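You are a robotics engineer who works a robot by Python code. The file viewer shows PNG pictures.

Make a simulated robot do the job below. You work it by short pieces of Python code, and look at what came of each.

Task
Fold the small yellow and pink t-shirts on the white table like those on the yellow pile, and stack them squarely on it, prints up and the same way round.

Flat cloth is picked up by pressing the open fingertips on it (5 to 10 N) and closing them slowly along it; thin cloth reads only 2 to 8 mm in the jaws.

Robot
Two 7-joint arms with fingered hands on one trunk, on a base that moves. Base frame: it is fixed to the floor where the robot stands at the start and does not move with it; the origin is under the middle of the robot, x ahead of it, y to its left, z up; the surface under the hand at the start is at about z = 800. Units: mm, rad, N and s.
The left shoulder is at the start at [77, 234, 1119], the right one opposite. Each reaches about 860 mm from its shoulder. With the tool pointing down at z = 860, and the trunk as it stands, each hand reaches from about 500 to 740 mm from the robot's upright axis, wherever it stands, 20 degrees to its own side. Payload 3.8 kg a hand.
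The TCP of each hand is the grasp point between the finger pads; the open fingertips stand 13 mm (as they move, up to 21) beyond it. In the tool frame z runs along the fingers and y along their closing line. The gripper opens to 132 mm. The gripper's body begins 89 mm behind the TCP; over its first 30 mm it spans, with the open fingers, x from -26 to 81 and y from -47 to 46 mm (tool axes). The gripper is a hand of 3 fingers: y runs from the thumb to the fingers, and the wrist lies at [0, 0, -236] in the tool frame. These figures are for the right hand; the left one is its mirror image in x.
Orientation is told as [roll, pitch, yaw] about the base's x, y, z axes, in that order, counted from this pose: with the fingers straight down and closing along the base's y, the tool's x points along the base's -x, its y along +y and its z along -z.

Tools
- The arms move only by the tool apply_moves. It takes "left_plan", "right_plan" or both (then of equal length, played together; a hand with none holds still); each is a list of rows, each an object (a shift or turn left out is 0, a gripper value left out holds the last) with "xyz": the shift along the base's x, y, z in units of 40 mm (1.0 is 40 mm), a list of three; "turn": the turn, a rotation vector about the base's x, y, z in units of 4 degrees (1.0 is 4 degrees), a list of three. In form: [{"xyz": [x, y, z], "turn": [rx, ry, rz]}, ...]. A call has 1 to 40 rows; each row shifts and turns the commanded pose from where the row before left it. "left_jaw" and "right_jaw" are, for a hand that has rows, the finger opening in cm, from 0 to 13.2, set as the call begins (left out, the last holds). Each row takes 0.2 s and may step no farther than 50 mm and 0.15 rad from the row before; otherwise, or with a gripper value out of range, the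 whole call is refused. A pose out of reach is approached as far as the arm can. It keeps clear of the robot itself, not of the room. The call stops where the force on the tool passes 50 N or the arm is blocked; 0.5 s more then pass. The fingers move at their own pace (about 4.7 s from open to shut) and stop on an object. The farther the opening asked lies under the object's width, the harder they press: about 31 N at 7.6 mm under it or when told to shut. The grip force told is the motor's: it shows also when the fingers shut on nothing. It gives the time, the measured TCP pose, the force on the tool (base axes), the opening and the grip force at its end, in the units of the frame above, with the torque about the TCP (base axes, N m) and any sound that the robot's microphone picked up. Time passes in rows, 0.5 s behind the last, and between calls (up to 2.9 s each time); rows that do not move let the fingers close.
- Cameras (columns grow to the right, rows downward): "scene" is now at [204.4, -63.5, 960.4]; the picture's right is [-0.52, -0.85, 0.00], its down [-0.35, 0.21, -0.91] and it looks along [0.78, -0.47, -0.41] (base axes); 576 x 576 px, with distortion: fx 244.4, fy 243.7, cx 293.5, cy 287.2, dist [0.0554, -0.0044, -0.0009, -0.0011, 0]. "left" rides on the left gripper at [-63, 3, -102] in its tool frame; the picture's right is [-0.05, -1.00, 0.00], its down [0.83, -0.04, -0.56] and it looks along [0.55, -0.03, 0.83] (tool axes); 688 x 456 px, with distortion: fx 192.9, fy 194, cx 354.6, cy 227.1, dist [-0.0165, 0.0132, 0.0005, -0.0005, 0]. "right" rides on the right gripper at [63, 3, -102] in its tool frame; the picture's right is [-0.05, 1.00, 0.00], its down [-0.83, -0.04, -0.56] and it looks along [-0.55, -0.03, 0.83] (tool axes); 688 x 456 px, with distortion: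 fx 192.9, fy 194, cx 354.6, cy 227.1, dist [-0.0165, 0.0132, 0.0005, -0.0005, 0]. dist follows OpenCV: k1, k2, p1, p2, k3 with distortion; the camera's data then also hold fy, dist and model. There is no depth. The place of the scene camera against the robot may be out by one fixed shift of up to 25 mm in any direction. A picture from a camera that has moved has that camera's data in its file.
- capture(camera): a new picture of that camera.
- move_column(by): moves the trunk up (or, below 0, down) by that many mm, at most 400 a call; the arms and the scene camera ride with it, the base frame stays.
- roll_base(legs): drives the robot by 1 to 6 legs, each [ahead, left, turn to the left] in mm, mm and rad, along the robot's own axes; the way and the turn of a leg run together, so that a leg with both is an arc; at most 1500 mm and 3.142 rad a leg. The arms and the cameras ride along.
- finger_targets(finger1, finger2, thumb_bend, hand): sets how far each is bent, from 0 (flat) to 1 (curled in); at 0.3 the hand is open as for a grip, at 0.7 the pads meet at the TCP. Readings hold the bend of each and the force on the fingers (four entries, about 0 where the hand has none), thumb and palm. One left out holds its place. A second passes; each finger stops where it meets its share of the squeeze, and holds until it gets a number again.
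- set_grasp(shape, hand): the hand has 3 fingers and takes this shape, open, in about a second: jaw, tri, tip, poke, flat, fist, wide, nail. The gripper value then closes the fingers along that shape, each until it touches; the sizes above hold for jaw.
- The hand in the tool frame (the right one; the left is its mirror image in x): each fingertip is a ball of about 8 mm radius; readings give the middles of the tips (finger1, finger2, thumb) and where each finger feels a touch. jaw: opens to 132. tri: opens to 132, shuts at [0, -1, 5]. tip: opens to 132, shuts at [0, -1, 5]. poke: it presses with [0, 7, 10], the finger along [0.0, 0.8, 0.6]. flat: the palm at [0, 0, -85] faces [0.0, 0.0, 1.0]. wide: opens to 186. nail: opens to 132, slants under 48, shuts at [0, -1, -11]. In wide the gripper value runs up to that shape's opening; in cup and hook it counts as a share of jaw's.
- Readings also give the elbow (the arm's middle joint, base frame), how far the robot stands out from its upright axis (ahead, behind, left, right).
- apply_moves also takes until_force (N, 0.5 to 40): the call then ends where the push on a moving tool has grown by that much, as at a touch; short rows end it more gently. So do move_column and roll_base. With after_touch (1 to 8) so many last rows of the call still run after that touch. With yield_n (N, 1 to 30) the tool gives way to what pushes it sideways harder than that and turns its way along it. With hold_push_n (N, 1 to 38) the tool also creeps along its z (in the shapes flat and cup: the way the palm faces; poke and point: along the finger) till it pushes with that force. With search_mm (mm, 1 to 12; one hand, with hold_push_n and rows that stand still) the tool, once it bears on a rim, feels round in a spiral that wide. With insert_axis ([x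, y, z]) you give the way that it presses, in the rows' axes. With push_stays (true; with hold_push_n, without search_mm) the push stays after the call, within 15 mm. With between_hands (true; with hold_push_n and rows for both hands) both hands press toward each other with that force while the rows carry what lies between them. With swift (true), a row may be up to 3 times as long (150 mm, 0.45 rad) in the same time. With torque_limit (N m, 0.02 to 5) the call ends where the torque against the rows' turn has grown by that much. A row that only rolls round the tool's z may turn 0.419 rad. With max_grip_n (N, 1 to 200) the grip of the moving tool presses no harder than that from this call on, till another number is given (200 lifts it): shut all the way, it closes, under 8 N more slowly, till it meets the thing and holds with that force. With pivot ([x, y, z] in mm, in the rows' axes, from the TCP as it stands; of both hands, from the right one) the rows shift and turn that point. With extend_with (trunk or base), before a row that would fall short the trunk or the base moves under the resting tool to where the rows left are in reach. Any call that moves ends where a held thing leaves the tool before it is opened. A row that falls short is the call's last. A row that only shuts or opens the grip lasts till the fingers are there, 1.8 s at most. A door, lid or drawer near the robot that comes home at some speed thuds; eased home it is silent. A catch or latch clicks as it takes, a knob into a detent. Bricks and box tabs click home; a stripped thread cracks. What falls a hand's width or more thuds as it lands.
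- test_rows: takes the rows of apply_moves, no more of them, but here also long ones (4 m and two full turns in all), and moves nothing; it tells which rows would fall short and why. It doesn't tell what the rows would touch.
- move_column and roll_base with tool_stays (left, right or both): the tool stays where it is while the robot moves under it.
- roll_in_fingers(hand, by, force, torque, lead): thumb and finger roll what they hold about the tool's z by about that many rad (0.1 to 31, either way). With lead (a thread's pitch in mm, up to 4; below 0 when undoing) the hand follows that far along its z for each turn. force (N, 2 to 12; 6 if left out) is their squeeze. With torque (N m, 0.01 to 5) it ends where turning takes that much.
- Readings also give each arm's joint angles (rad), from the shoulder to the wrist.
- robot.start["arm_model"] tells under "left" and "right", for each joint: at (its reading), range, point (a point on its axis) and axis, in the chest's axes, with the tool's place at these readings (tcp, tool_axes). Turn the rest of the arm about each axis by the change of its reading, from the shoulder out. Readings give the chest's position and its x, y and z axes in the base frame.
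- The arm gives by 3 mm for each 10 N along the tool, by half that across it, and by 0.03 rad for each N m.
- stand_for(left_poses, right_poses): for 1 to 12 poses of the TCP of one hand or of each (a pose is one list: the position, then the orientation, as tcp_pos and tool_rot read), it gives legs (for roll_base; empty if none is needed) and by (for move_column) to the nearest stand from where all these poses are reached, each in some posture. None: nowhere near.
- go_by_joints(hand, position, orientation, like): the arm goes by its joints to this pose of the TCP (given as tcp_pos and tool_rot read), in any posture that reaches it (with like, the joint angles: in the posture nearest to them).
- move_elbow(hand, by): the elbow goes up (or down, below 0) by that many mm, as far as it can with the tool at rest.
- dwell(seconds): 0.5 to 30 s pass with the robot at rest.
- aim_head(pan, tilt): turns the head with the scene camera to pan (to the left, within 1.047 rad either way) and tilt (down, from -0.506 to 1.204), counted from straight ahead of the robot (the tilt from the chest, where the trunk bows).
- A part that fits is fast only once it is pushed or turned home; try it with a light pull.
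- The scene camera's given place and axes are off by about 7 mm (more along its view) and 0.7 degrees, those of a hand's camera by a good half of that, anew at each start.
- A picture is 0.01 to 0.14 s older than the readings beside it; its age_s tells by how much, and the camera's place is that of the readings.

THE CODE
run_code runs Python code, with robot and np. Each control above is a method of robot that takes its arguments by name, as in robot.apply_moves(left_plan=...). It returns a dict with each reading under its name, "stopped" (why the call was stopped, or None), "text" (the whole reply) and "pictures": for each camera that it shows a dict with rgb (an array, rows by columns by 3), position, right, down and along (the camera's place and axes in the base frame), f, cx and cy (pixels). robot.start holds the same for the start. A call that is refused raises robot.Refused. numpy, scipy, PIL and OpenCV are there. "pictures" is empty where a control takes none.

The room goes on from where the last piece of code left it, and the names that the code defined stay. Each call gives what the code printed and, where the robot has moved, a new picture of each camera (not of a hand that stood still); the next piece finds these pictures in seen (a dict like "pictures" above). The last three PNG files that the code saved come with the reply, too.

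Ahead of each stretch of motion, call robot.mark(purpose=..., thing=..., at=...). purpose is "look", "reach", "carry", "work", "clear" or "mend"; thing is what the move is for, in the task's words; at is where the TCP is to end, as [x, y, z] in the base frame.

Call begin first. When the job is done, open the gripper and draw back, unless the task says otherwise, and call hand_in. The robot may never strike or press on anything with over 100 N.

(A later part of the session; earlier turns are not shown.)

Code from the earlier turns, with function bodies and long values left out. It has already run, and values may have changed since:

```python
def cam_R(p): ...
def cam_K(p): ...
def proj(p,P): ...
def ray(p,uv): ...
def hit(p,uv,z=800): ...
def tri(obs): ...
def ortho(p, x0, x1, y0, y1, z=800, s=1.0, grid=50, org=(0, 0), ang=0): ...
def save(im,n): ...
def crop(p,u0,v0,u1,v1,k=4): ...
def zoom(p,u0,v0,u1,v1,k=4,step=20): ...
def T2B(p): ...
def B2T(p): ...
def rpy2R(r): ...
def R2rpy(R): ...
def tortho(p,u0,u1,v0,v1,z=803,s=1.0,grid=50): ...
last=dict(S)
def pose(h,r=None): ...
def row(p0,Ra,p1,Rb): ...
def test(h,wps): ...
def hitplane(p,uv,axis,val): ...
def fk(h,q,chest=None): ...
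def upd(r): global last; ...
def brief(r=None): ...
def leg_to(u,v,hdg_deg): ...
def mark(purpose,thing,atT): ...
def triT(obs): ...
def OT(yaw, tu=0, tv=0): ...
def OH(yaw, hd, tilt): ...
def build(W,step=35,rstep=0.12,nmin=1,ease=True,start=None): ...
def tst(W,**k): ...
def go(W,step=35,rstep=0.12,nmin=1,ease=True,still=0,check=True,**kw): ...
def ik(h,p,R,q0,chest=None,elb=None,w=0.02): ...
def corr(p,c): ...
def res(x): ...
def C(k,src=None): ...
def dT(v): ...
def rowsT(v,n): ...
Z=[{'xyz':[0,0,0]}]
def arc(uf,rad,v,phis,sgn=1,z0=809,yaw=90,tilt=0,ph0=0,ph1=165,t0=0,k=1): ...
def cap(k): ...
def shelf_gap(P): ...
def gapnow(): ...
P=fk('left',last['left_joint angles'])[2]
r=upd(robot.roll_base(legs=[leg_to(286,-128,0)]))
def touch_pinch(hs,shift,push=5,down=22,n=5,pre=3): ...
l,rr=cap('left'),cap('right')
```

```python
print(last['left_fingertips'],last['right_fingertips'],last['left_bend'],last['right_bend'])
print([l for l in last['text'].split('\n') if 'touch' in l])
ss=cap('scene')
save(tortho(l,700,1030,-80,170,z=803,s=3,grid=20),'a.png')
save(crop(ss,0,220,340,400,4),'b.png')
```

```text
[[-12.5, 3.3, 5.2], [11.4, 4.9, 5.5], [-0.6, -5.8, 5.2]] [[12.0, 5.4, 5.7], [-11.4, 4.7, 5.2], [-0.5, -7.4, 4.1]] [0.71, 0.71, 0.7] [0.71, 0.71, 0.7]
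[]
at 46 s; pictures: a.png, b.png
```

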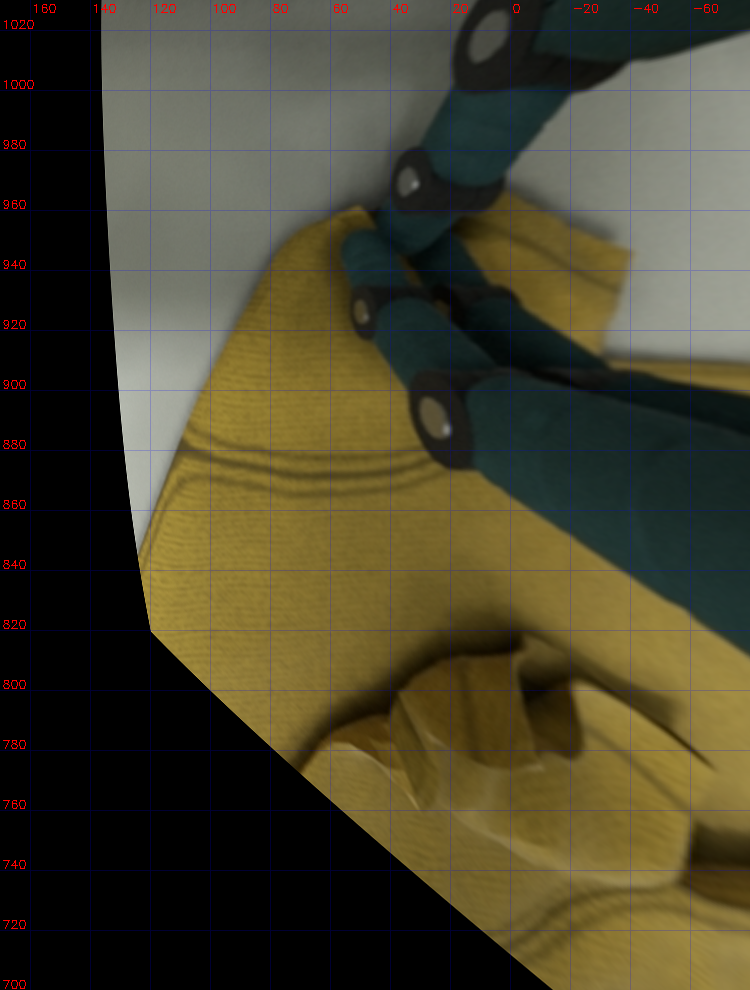

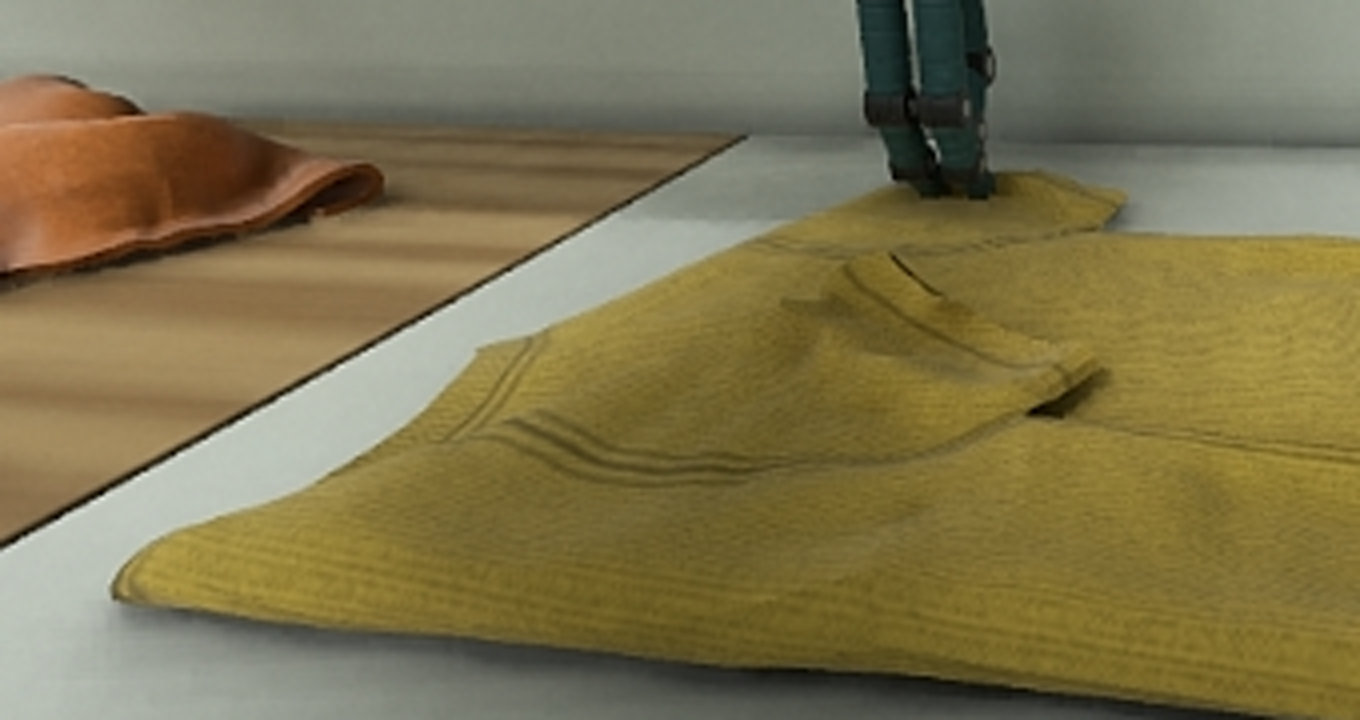

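```python
mark('mend','yellow t-shirt, far sleeve',[945,36,840])
go({'left':[([947,38,828],OT(90)),([945,36,842],OT(90))]},nmin=6,left_jaw=3.6)
l=cap('left')
save(tortho(l,800,1030,-80,170,z=803,s=3,grid=20),'a.png')
save(crop(l,260,100,460,320,4),'b.png')
```

```text
t 47.9 stopped None
left T [945.1  36.2 839.3] rpyT [-0.1 -0.3 89.9] F [ 0.1 -0.1 -0.3] gap 37.2 grip 0.0 elb [ 673.  147. 1024.] q [ 1.57  0.5  -0.53  0.87 -2.28  1.81  0.46]
right T [ 864.7 -274.9  816.1] rpyT [ 0.  -0.1 90. ] F [-0.3 -0.   5.2] gap 0.0 grip 31.1 elb [ 662. -488. 1105.] q [ 1.78  0.87 -1.41  1.4   1.59 -1.39 -2.23]
base T [ 287. -128.] hdgT -0.2
at 48 s; pictures: scene, left, a.png, b.png
```

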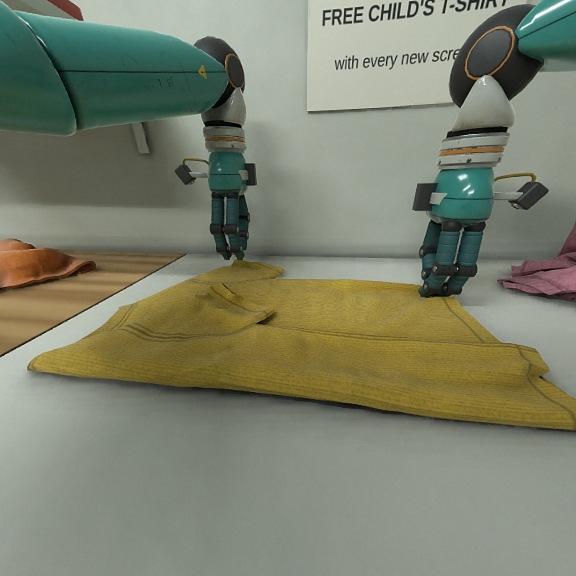

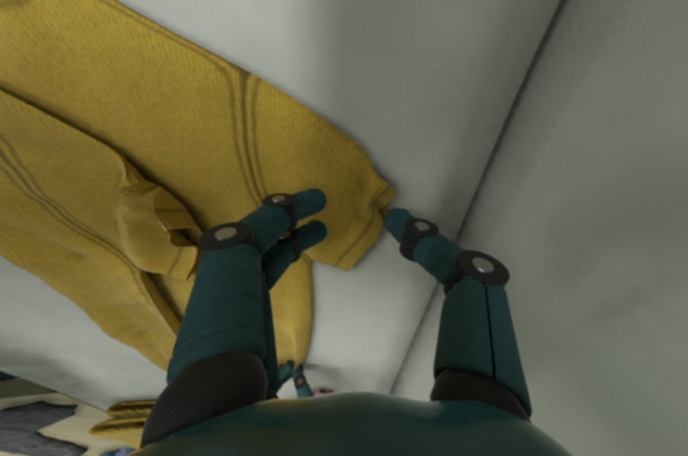

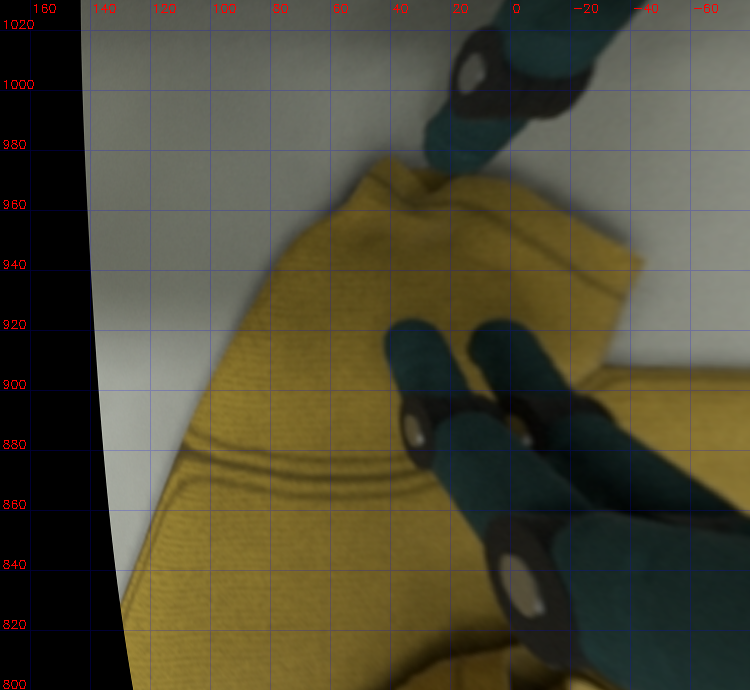

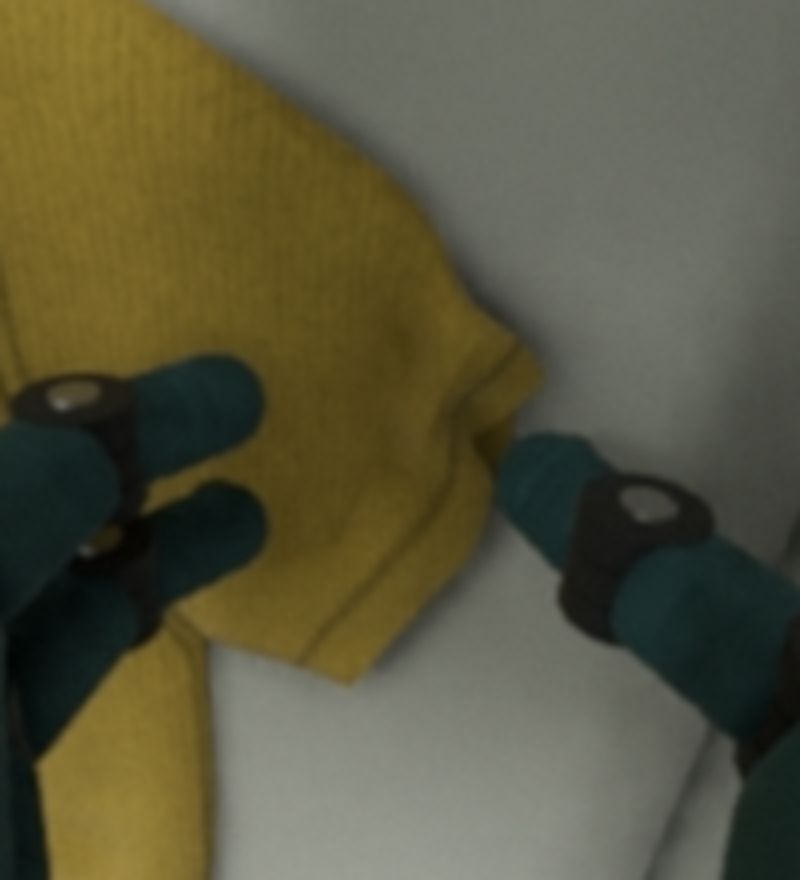

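```python
go({'left':[([937,42,822],OT(90))]},step=8)
touch_pinch(['left'],{'left':[-19,0,0]},push=6,n=7,pre=2)
print(last['left_fingertips'])
l=cap('left')
save(crop(l,260,100,460,320,4),'b.png')
```

```text
t 49.0 stopped None
left T [936.7  42.4 821.7] rpyT [ 0.2  0.1 90.2] F [ 0.3 -0.1 -0.4] gap 37.2 grip 0.0 elb [ 666.  158. 1009.] q [ 1.52  0.52 -0.53  0.93 -2.27  1.8   0.48]
right T [ 864.7 -274.9  816.1] rpyT [ 0.  -0.1 90. ] F [-0.3  0.3  5.3] gap 0.0 grip 31.1 elb [ 662. -488. 1105.] q [ 1.78  0.87 -1.41  1.4   1.59 -1.39 -2.23]
base T [ 287. -128.] hdgT -0.2
stopped in row 6 (left hand): the force on the tool changed by as much as was asked; the commanded pose now lies on the row's line, as far along as the tool got
t 51.5 stopped None
left T [936.7  42.7 810.2] rpyT [ 0.3  0.  90.2] F [-0.3  0.5  5.2] gap 36.9 grip 0.0 elb [ 666.  158. 1005.] q [ 1.51  0.51 -0.54  0.91 -2.27  1.78  0.48]
right T [ 864.  -274.9  816.9] rpyT [ 0.1 -0.1 90. ] F [0.2 0.1 1.4] gap 0.0 grip 31.2 elb [ 662. -488. 1106.] q [ 1.78  0.87 -1.41  1.4   1.59 -1.39 -2.23]
base T [ 287. -128.] hdgT -0.2
t 54.0 stopped None
left T [918.7  41.9 810.9] rpyT [ 0.   0.1 90.2] F [ 0.7 -0.4  4.9] gap 0.0 grip 30.9 elb [656. 175. 990.] q [ 1.44  0.55 -0.53  1.07 -2.26  1.83  0.55]
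right T [ 864.5 -274.8  816.7] rpyT [ 0.1 -0.1 90.1] F [-0.6 -0.   2.2] gap 0.0 grip 30.7 elb [ 661. -487. 1105.] q [ 1.79  0.87 -1.41  1.39  1.59 -1.39 -2.24]
base T [ 287. -128.] hdgT -0.2
[[-11.5, 4.4, 5.7], [11.6, 2.9, 4.8], [0.3, -8.6, 4.1]]
at 54 s; pictures: scene, left, b.png
```

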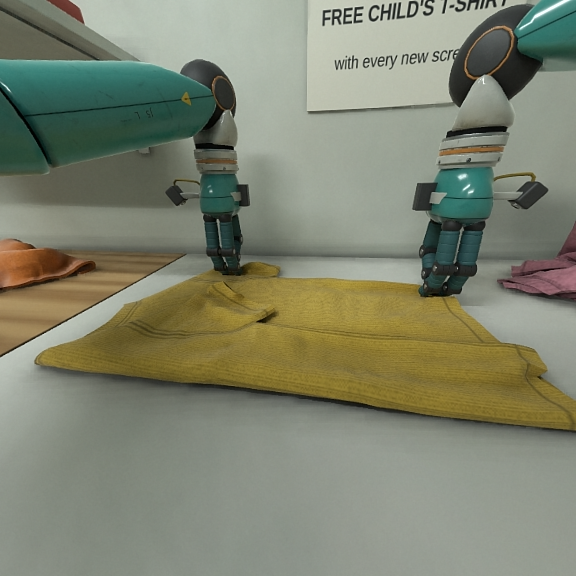

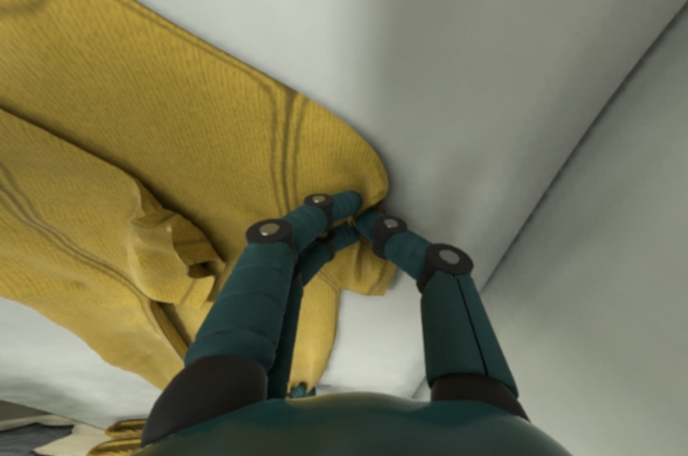

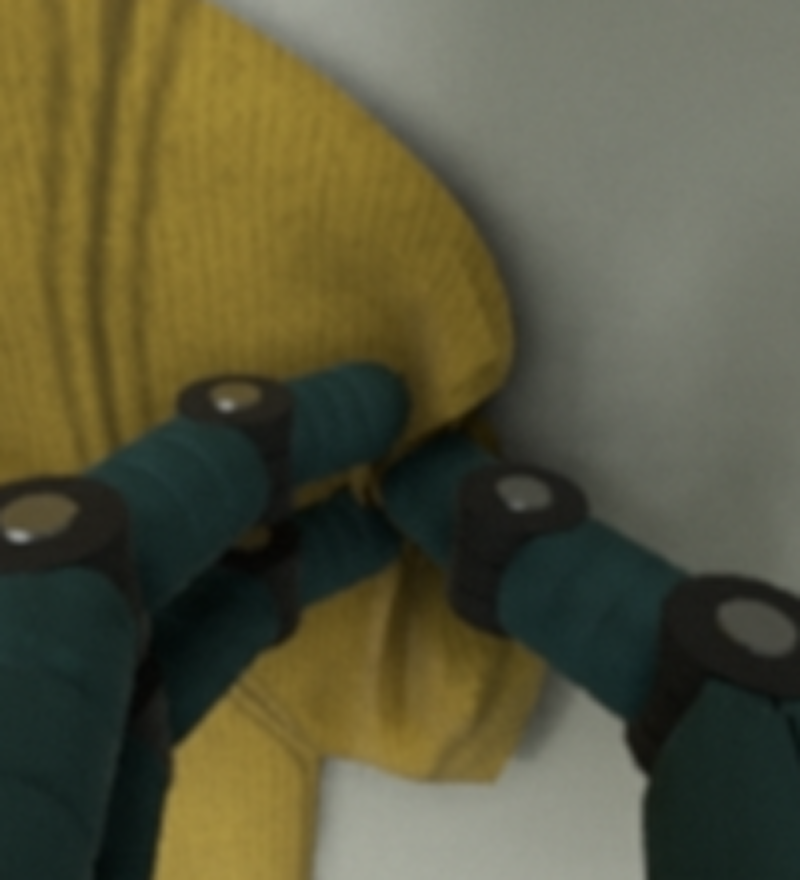

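```python
ss=cap('scene');rr=cap('right')
save(tortho(l,640,1000,-80,170,z=803,s=2.5,grid=20),'a.png')
save(tortho(ss,620,960,-330,200,z=802,s=2,grid=20),'b.png')
```

```text
at 54 s; pictures: a.png, b.png
```

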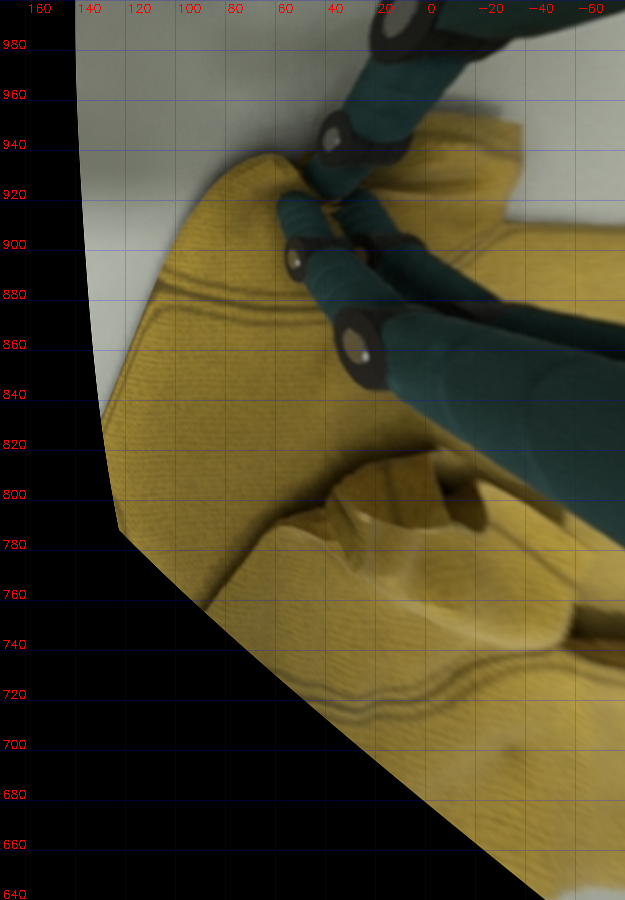

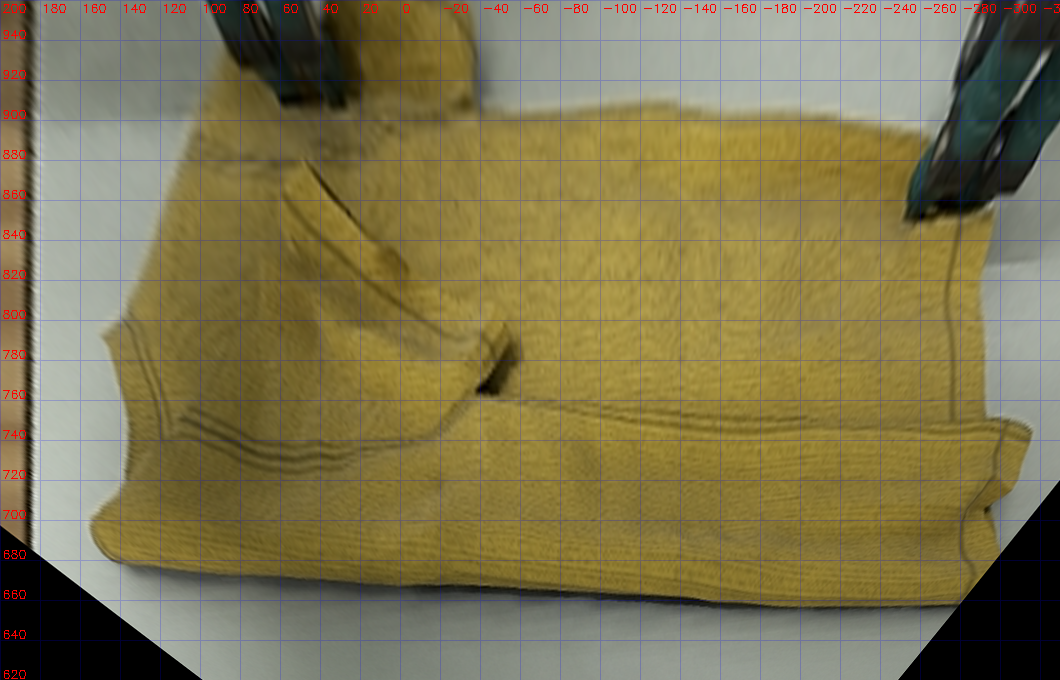

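```python
mark('work','yellow t-shirt, fold the far side over',[783,42,835])
go({'left':[([914,42,835],OT(90,3)),([899,42,859],OT(90,9)),([873,42,876],OT(90,15)),([842,42,880],OT(90,21))],'right':[([862,-275,828],OT(90,4)),([853,-275,838],OT(90,10)),([842,-275,843],OT(90,16)),([828,-275,844],OT(90,23))]},step=14);print(gapnow())
l,rr,ss=cap('left'),cap('right'),cap('scene')
save(np.hstack([crop(l,260,60,460,320,4),crop(rr,260,60,460,320,4)]),'b.png')
```

```text
t 56.6 stopped None
left T [840.6  41.9 876.5] rpyT [-20.3  -0.1  90.2] F [-0.  -0.2 -0.4] gap 0.0 grip 31.1 elb [ 613.  287. 1007.] q [ 1.32  0.91 -0.68  1.92 -2.15  1.75  1.06]
right T [ 828.1 -275.2  843.1] rpyT [-22.8  -0.1  89.8] F [ 0.7 -0.9  0.5] gap 0.0 grip 31.1 elb [ 629. -547. 1127.] q [ 1.78  1.09 -1.45  1.99  1.13 -1.26 -1.74]
base T [ 287. -128.] hdgT -0.2
96
at 57 s; pictures: scene, right, left, b.png
```

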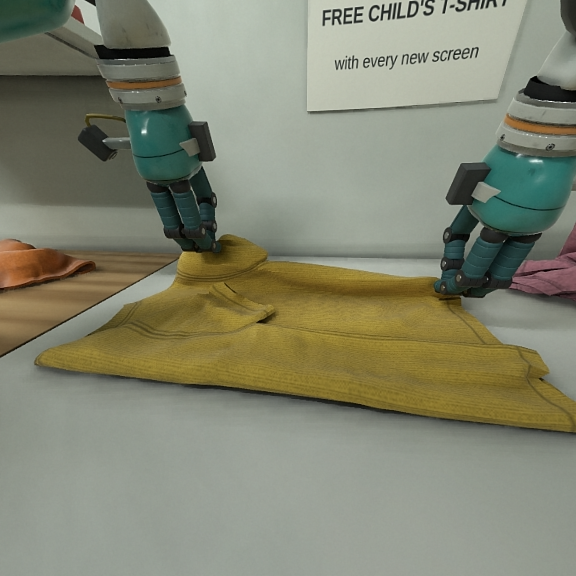

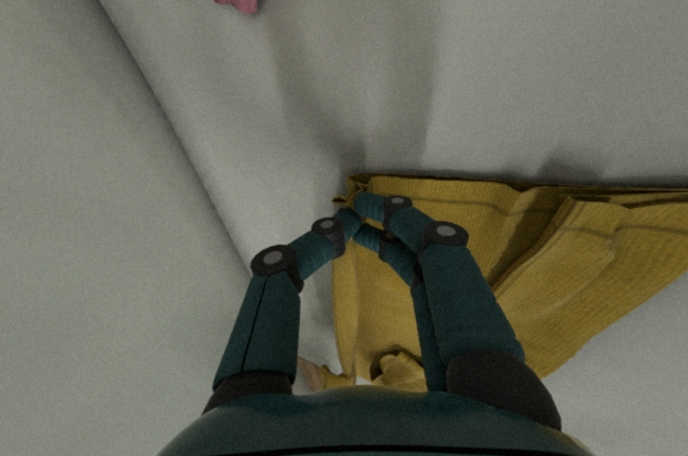

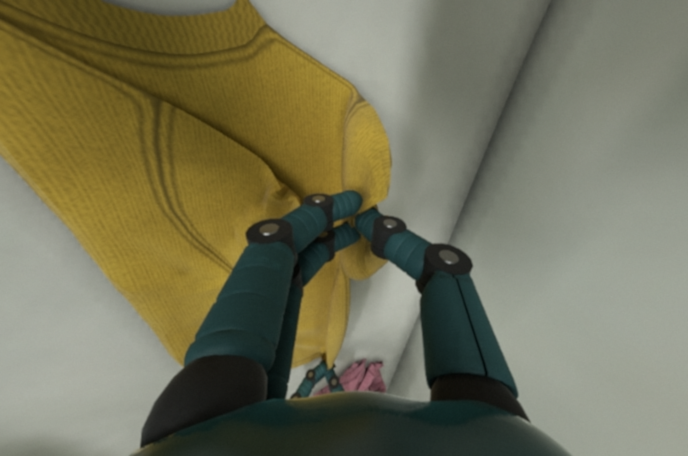

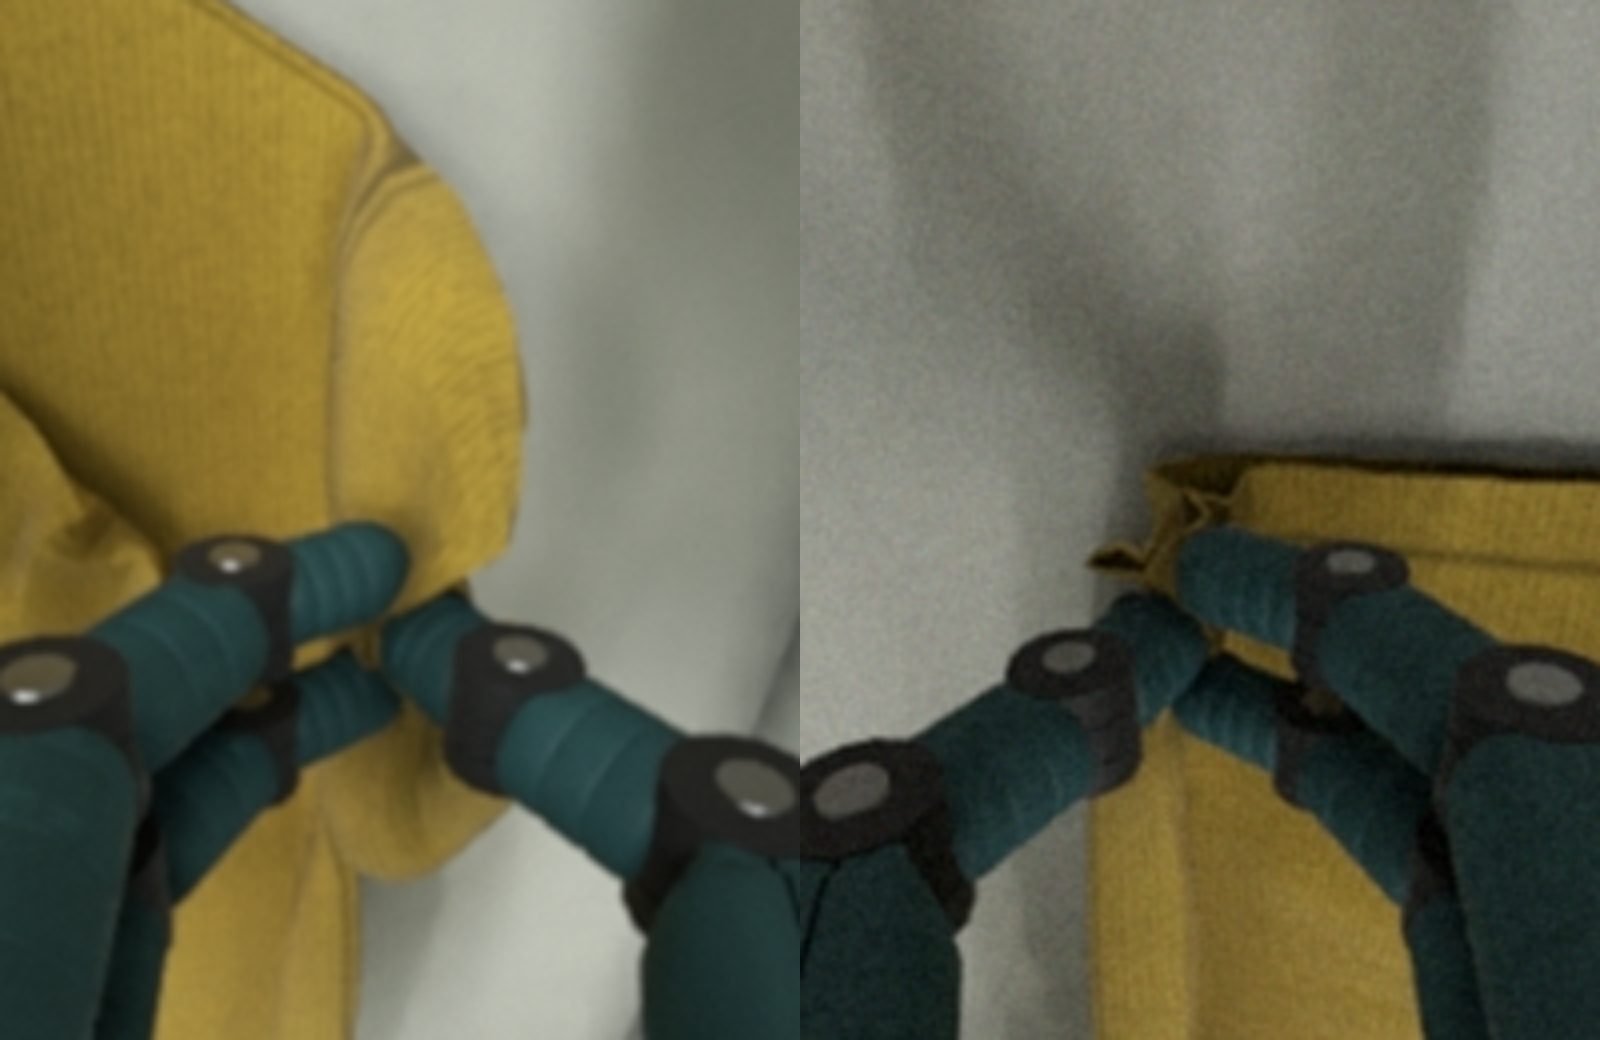

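```python
go({'left':[([814,42,870],OT(90,28)),([794,42,853],OT(90,34)),([785,42,838],OT(90,38))],'right':[([814,-275,839],OT(90,30)),([804,-275,832],OT(90,36)),([799,-275,827],OT(90,40))]},step=14);print(gapnow())
l,rr,ss=cap('left'),cap('right'),cap('scene')
save(np.hstack([crop(l,260,60,460,320,4),crop(rr,260,60,460,320,4)]),'b.png')
save(np.hstack([tortho(l,640,920,-80,170,z=804,s=2.5,grid=20),tortho(rr,640,920,-330,-100,z=804,s=2.5,grid=20)]),'a.png')
```

```text
t 58.4 stopped None
left T [785.7  42.3 839. ] rpyT [-38.5  -0.1  89.9] F [-0.2 -0.3 -0.4] gap 0.0 grip 31.7 elb [560. 325. 967.] q [ 1.06  0.99 -0.78  2.33 -2.61  1.64  1.28]
right T [ 799.4 -274.6  827.4] rpyT [-40.3   0.1  90.2] F [ 1.3 -1.8  0.7] gap 0.0 grip 30.9 elb [ 619. -560. 1094.] q [ 1.65  1.1  -1.52  2.27  0.58 -1.37 -1.4 ]
base T [ 287. -128.] hdgT -0.2
191
at 59 s; pictures: scene, right, left, b.png, a.png
```

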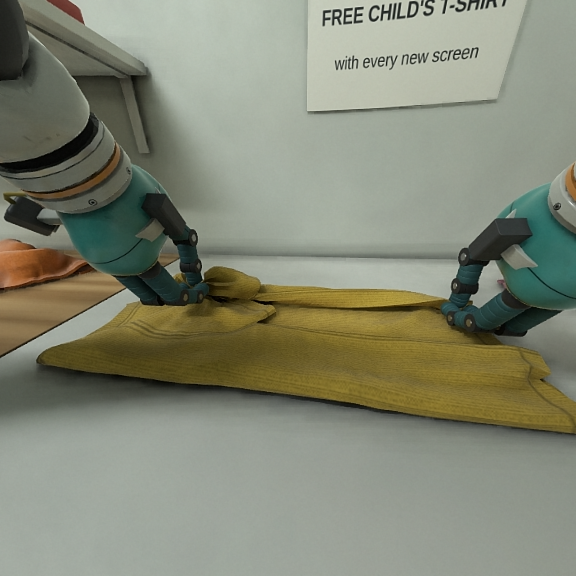

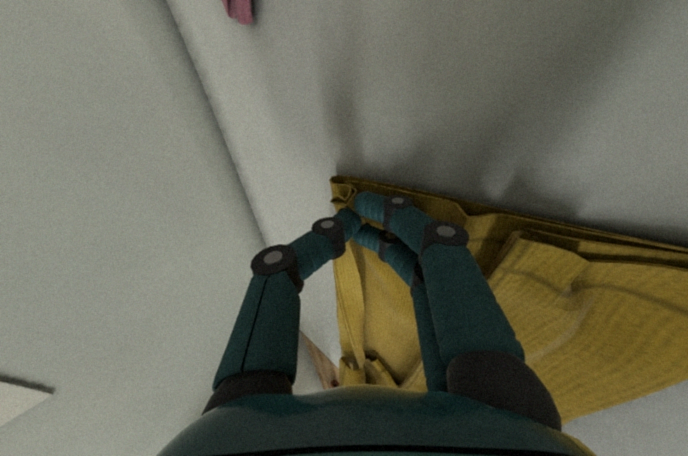

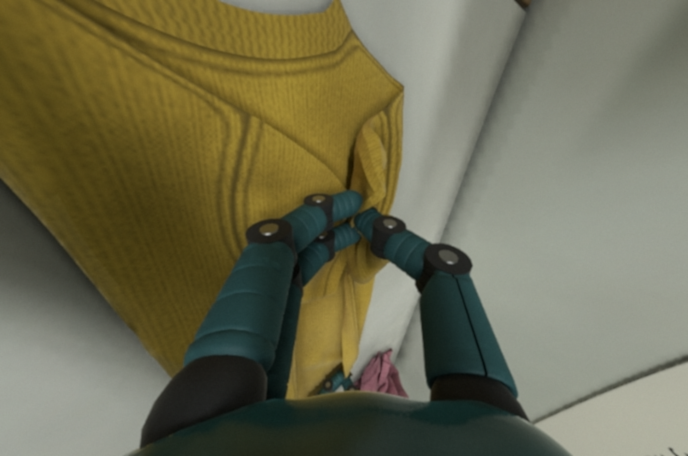

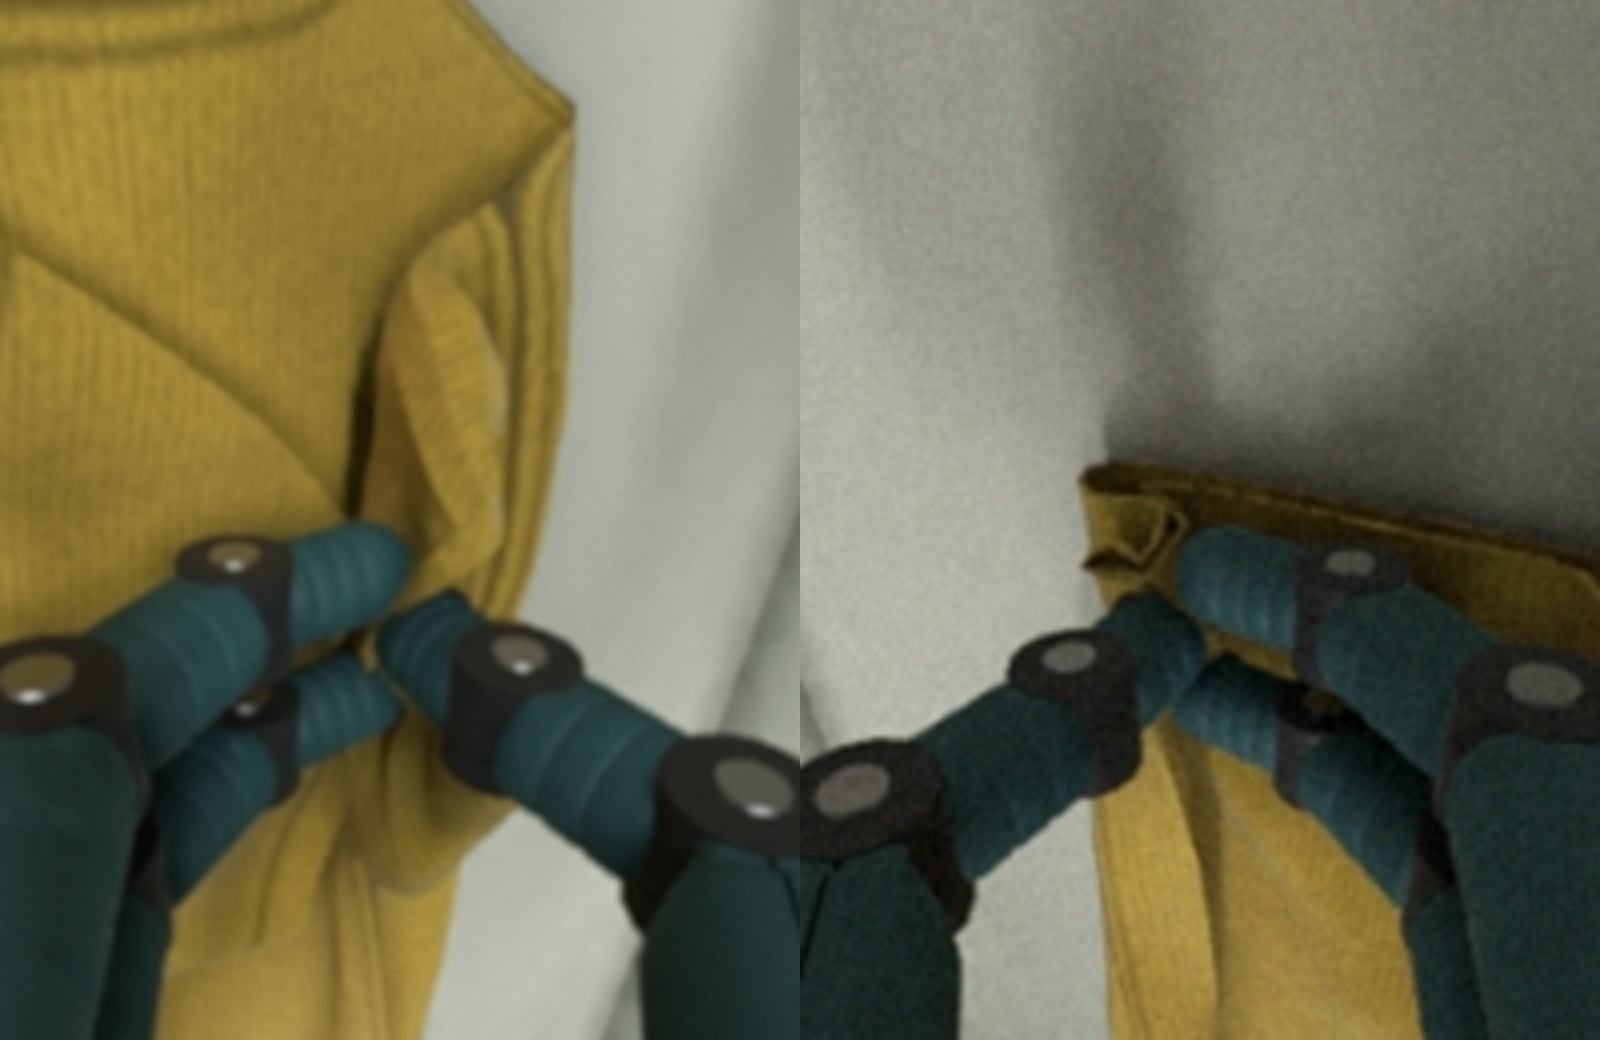

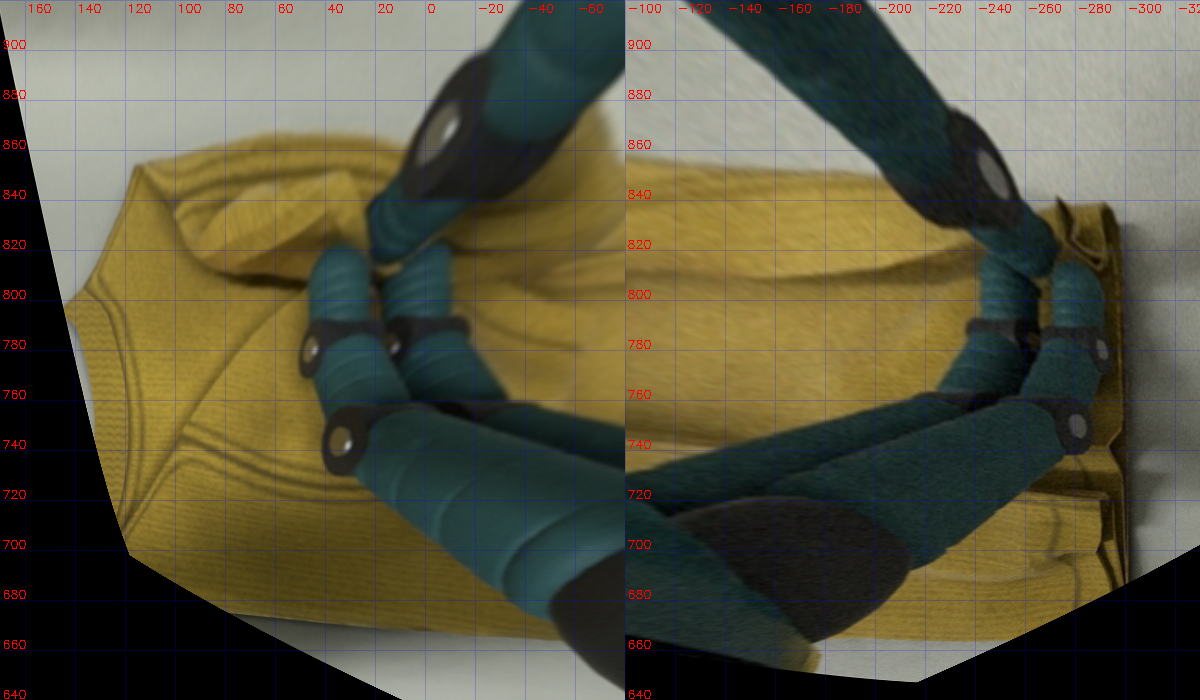

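```python
go({'left':[([761,42,838],OT(90,40))],'right':[([795,-275,827],OT(90,40))]},step=8)
mark('clear','yellow t-shirt',[755,42,845])
go({'left':[([759,42,846],OT(90,38))],'right':[([793,-275,835],OT(90,38))]},nmin=5,ease=False,left_jaw=2.6,right_jaw=2.6)
l,rr,ss=cap('left'),cap('right'),cap('scene')
save(np.hstack([crop(l,260,60,460,320,4),crop(rr,260,60,460,320,4)]),'b.png')
save(np.hstack([tortho(l,640,920,-80,170,z=804,s=2.5,grid=20),tortho(rr,640,920,-330,-100,z=804,s=2.5,grid=20)]),'a.png')
```

```text
t 59.9 stopped None
left T [760.4  42.  837.4] rpyT [-39.8   0.1  89.8] F [-0.3 -0.6 -0.7] gap 0.0 grip 31.0 elb [549. 330. 960.] q [ 1.02  1.   -0.8   2.42 -2.67  1.68  1.33]
right T [ 795.2 -275.3  826.7] rpyT [-40.2   0.1  90.2] F [ 1.5 -1.7  1. ] gap 0.0 grip 30.9 elb [ 618. -561. 1094.] q [ 1.65  1.1  -1.52  2.28  0.58 -1.38 -1.39]
base T [ 287. -128.] hdgT -0.2
t 61.2 stopped None
left T [758.8  42.1 846.2] rpyT [-38.1   0.   90.1] F [-0.3 -0.6 -0.6] gap 26.8 grip 0.1 elb [556. 327. 965.] q [ 1.04  1.   -0.77  2.42 -2.6   1.72  1.33]
right T [ 793.2 -274.9  835.4] rpyT [-37.6   0.   89.9] F [ 1.5 -1.9  0.3] gap 27.0 grip 0.1 elb [ 619. -561. 1103.] q [ 1.68  1.12 -1.5   2.28  0.67 -1.37 -1.42]
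base T [ 287. -128.] hdgT -0.2
at 61 s; pictures: scene, right, left, b.png, a.png
```

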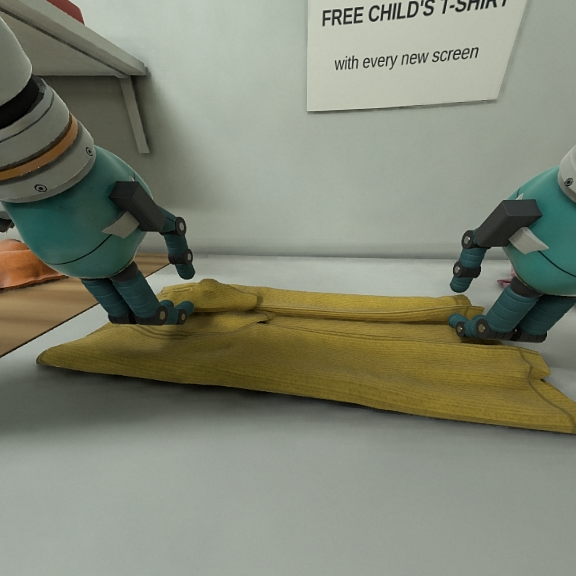

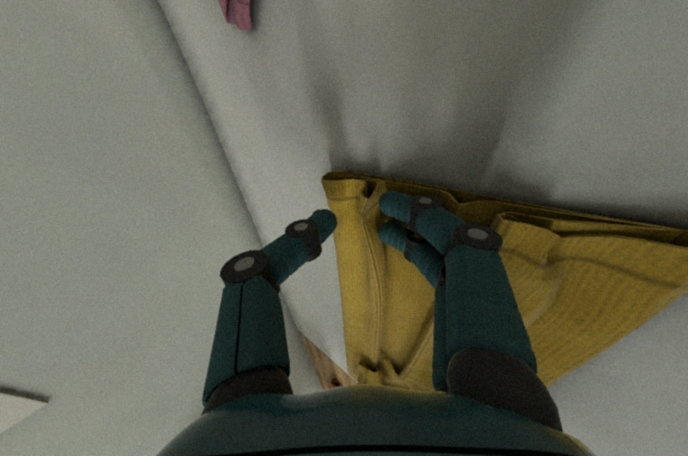

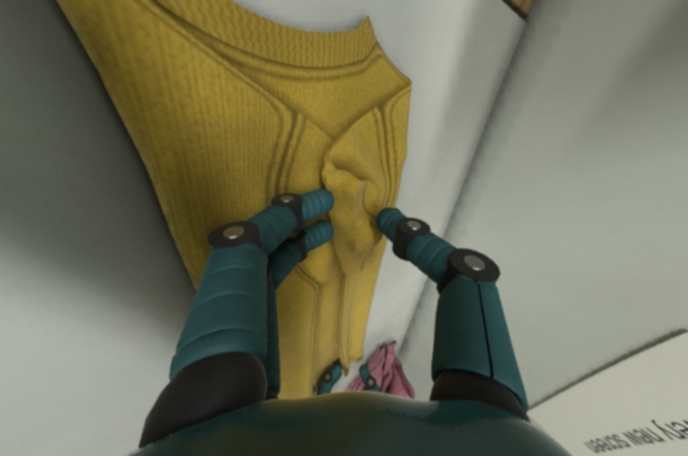

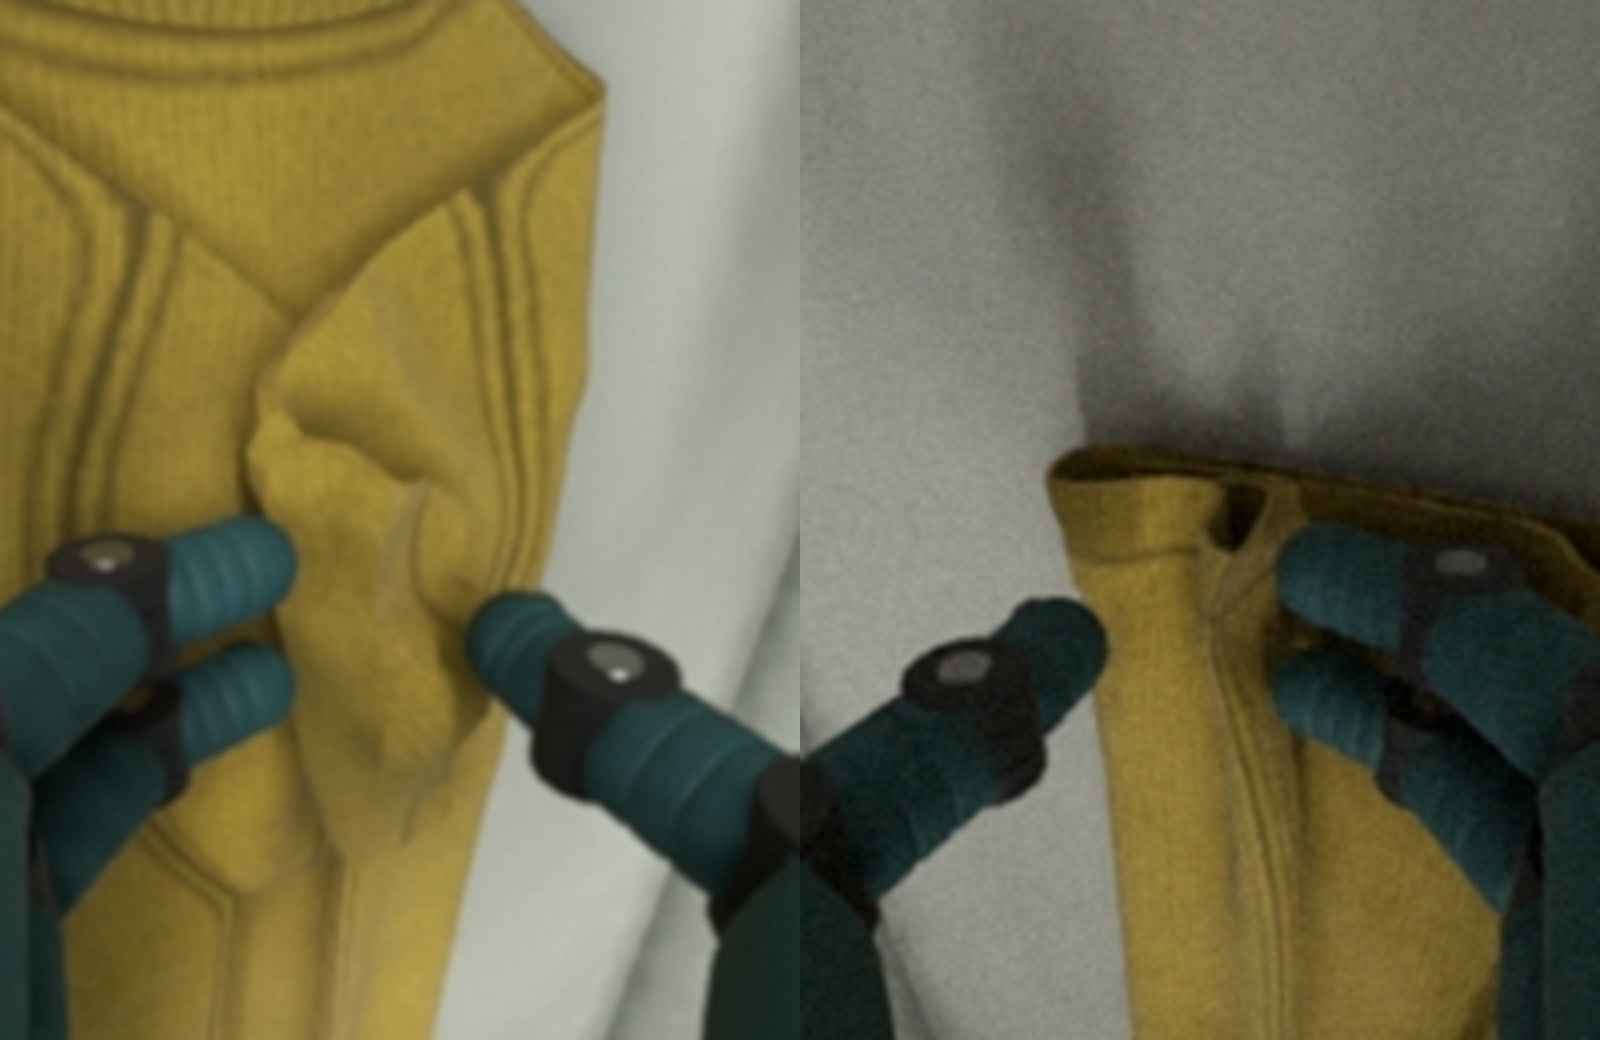

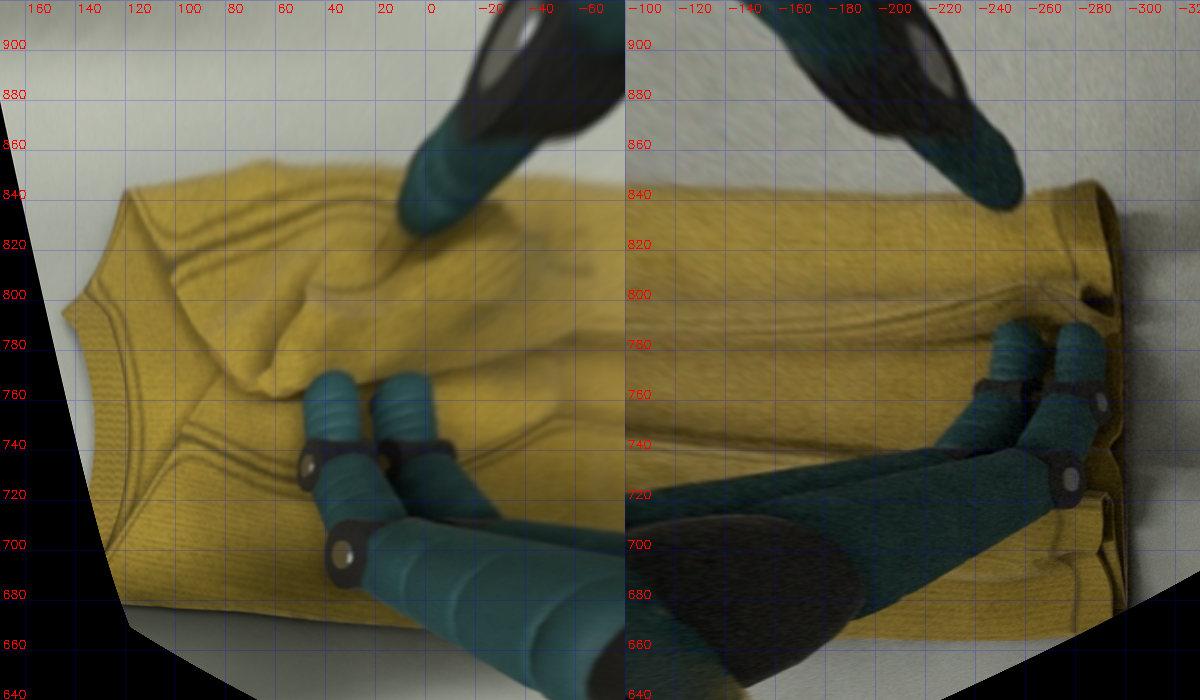

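```python
save(zoom(ss,130,250,310,350,6),'a.png')
save(zoom(rr,320,300,440,400,8),'b.png')
```

```text
at 61 s; pictures: a.png, b.png
```

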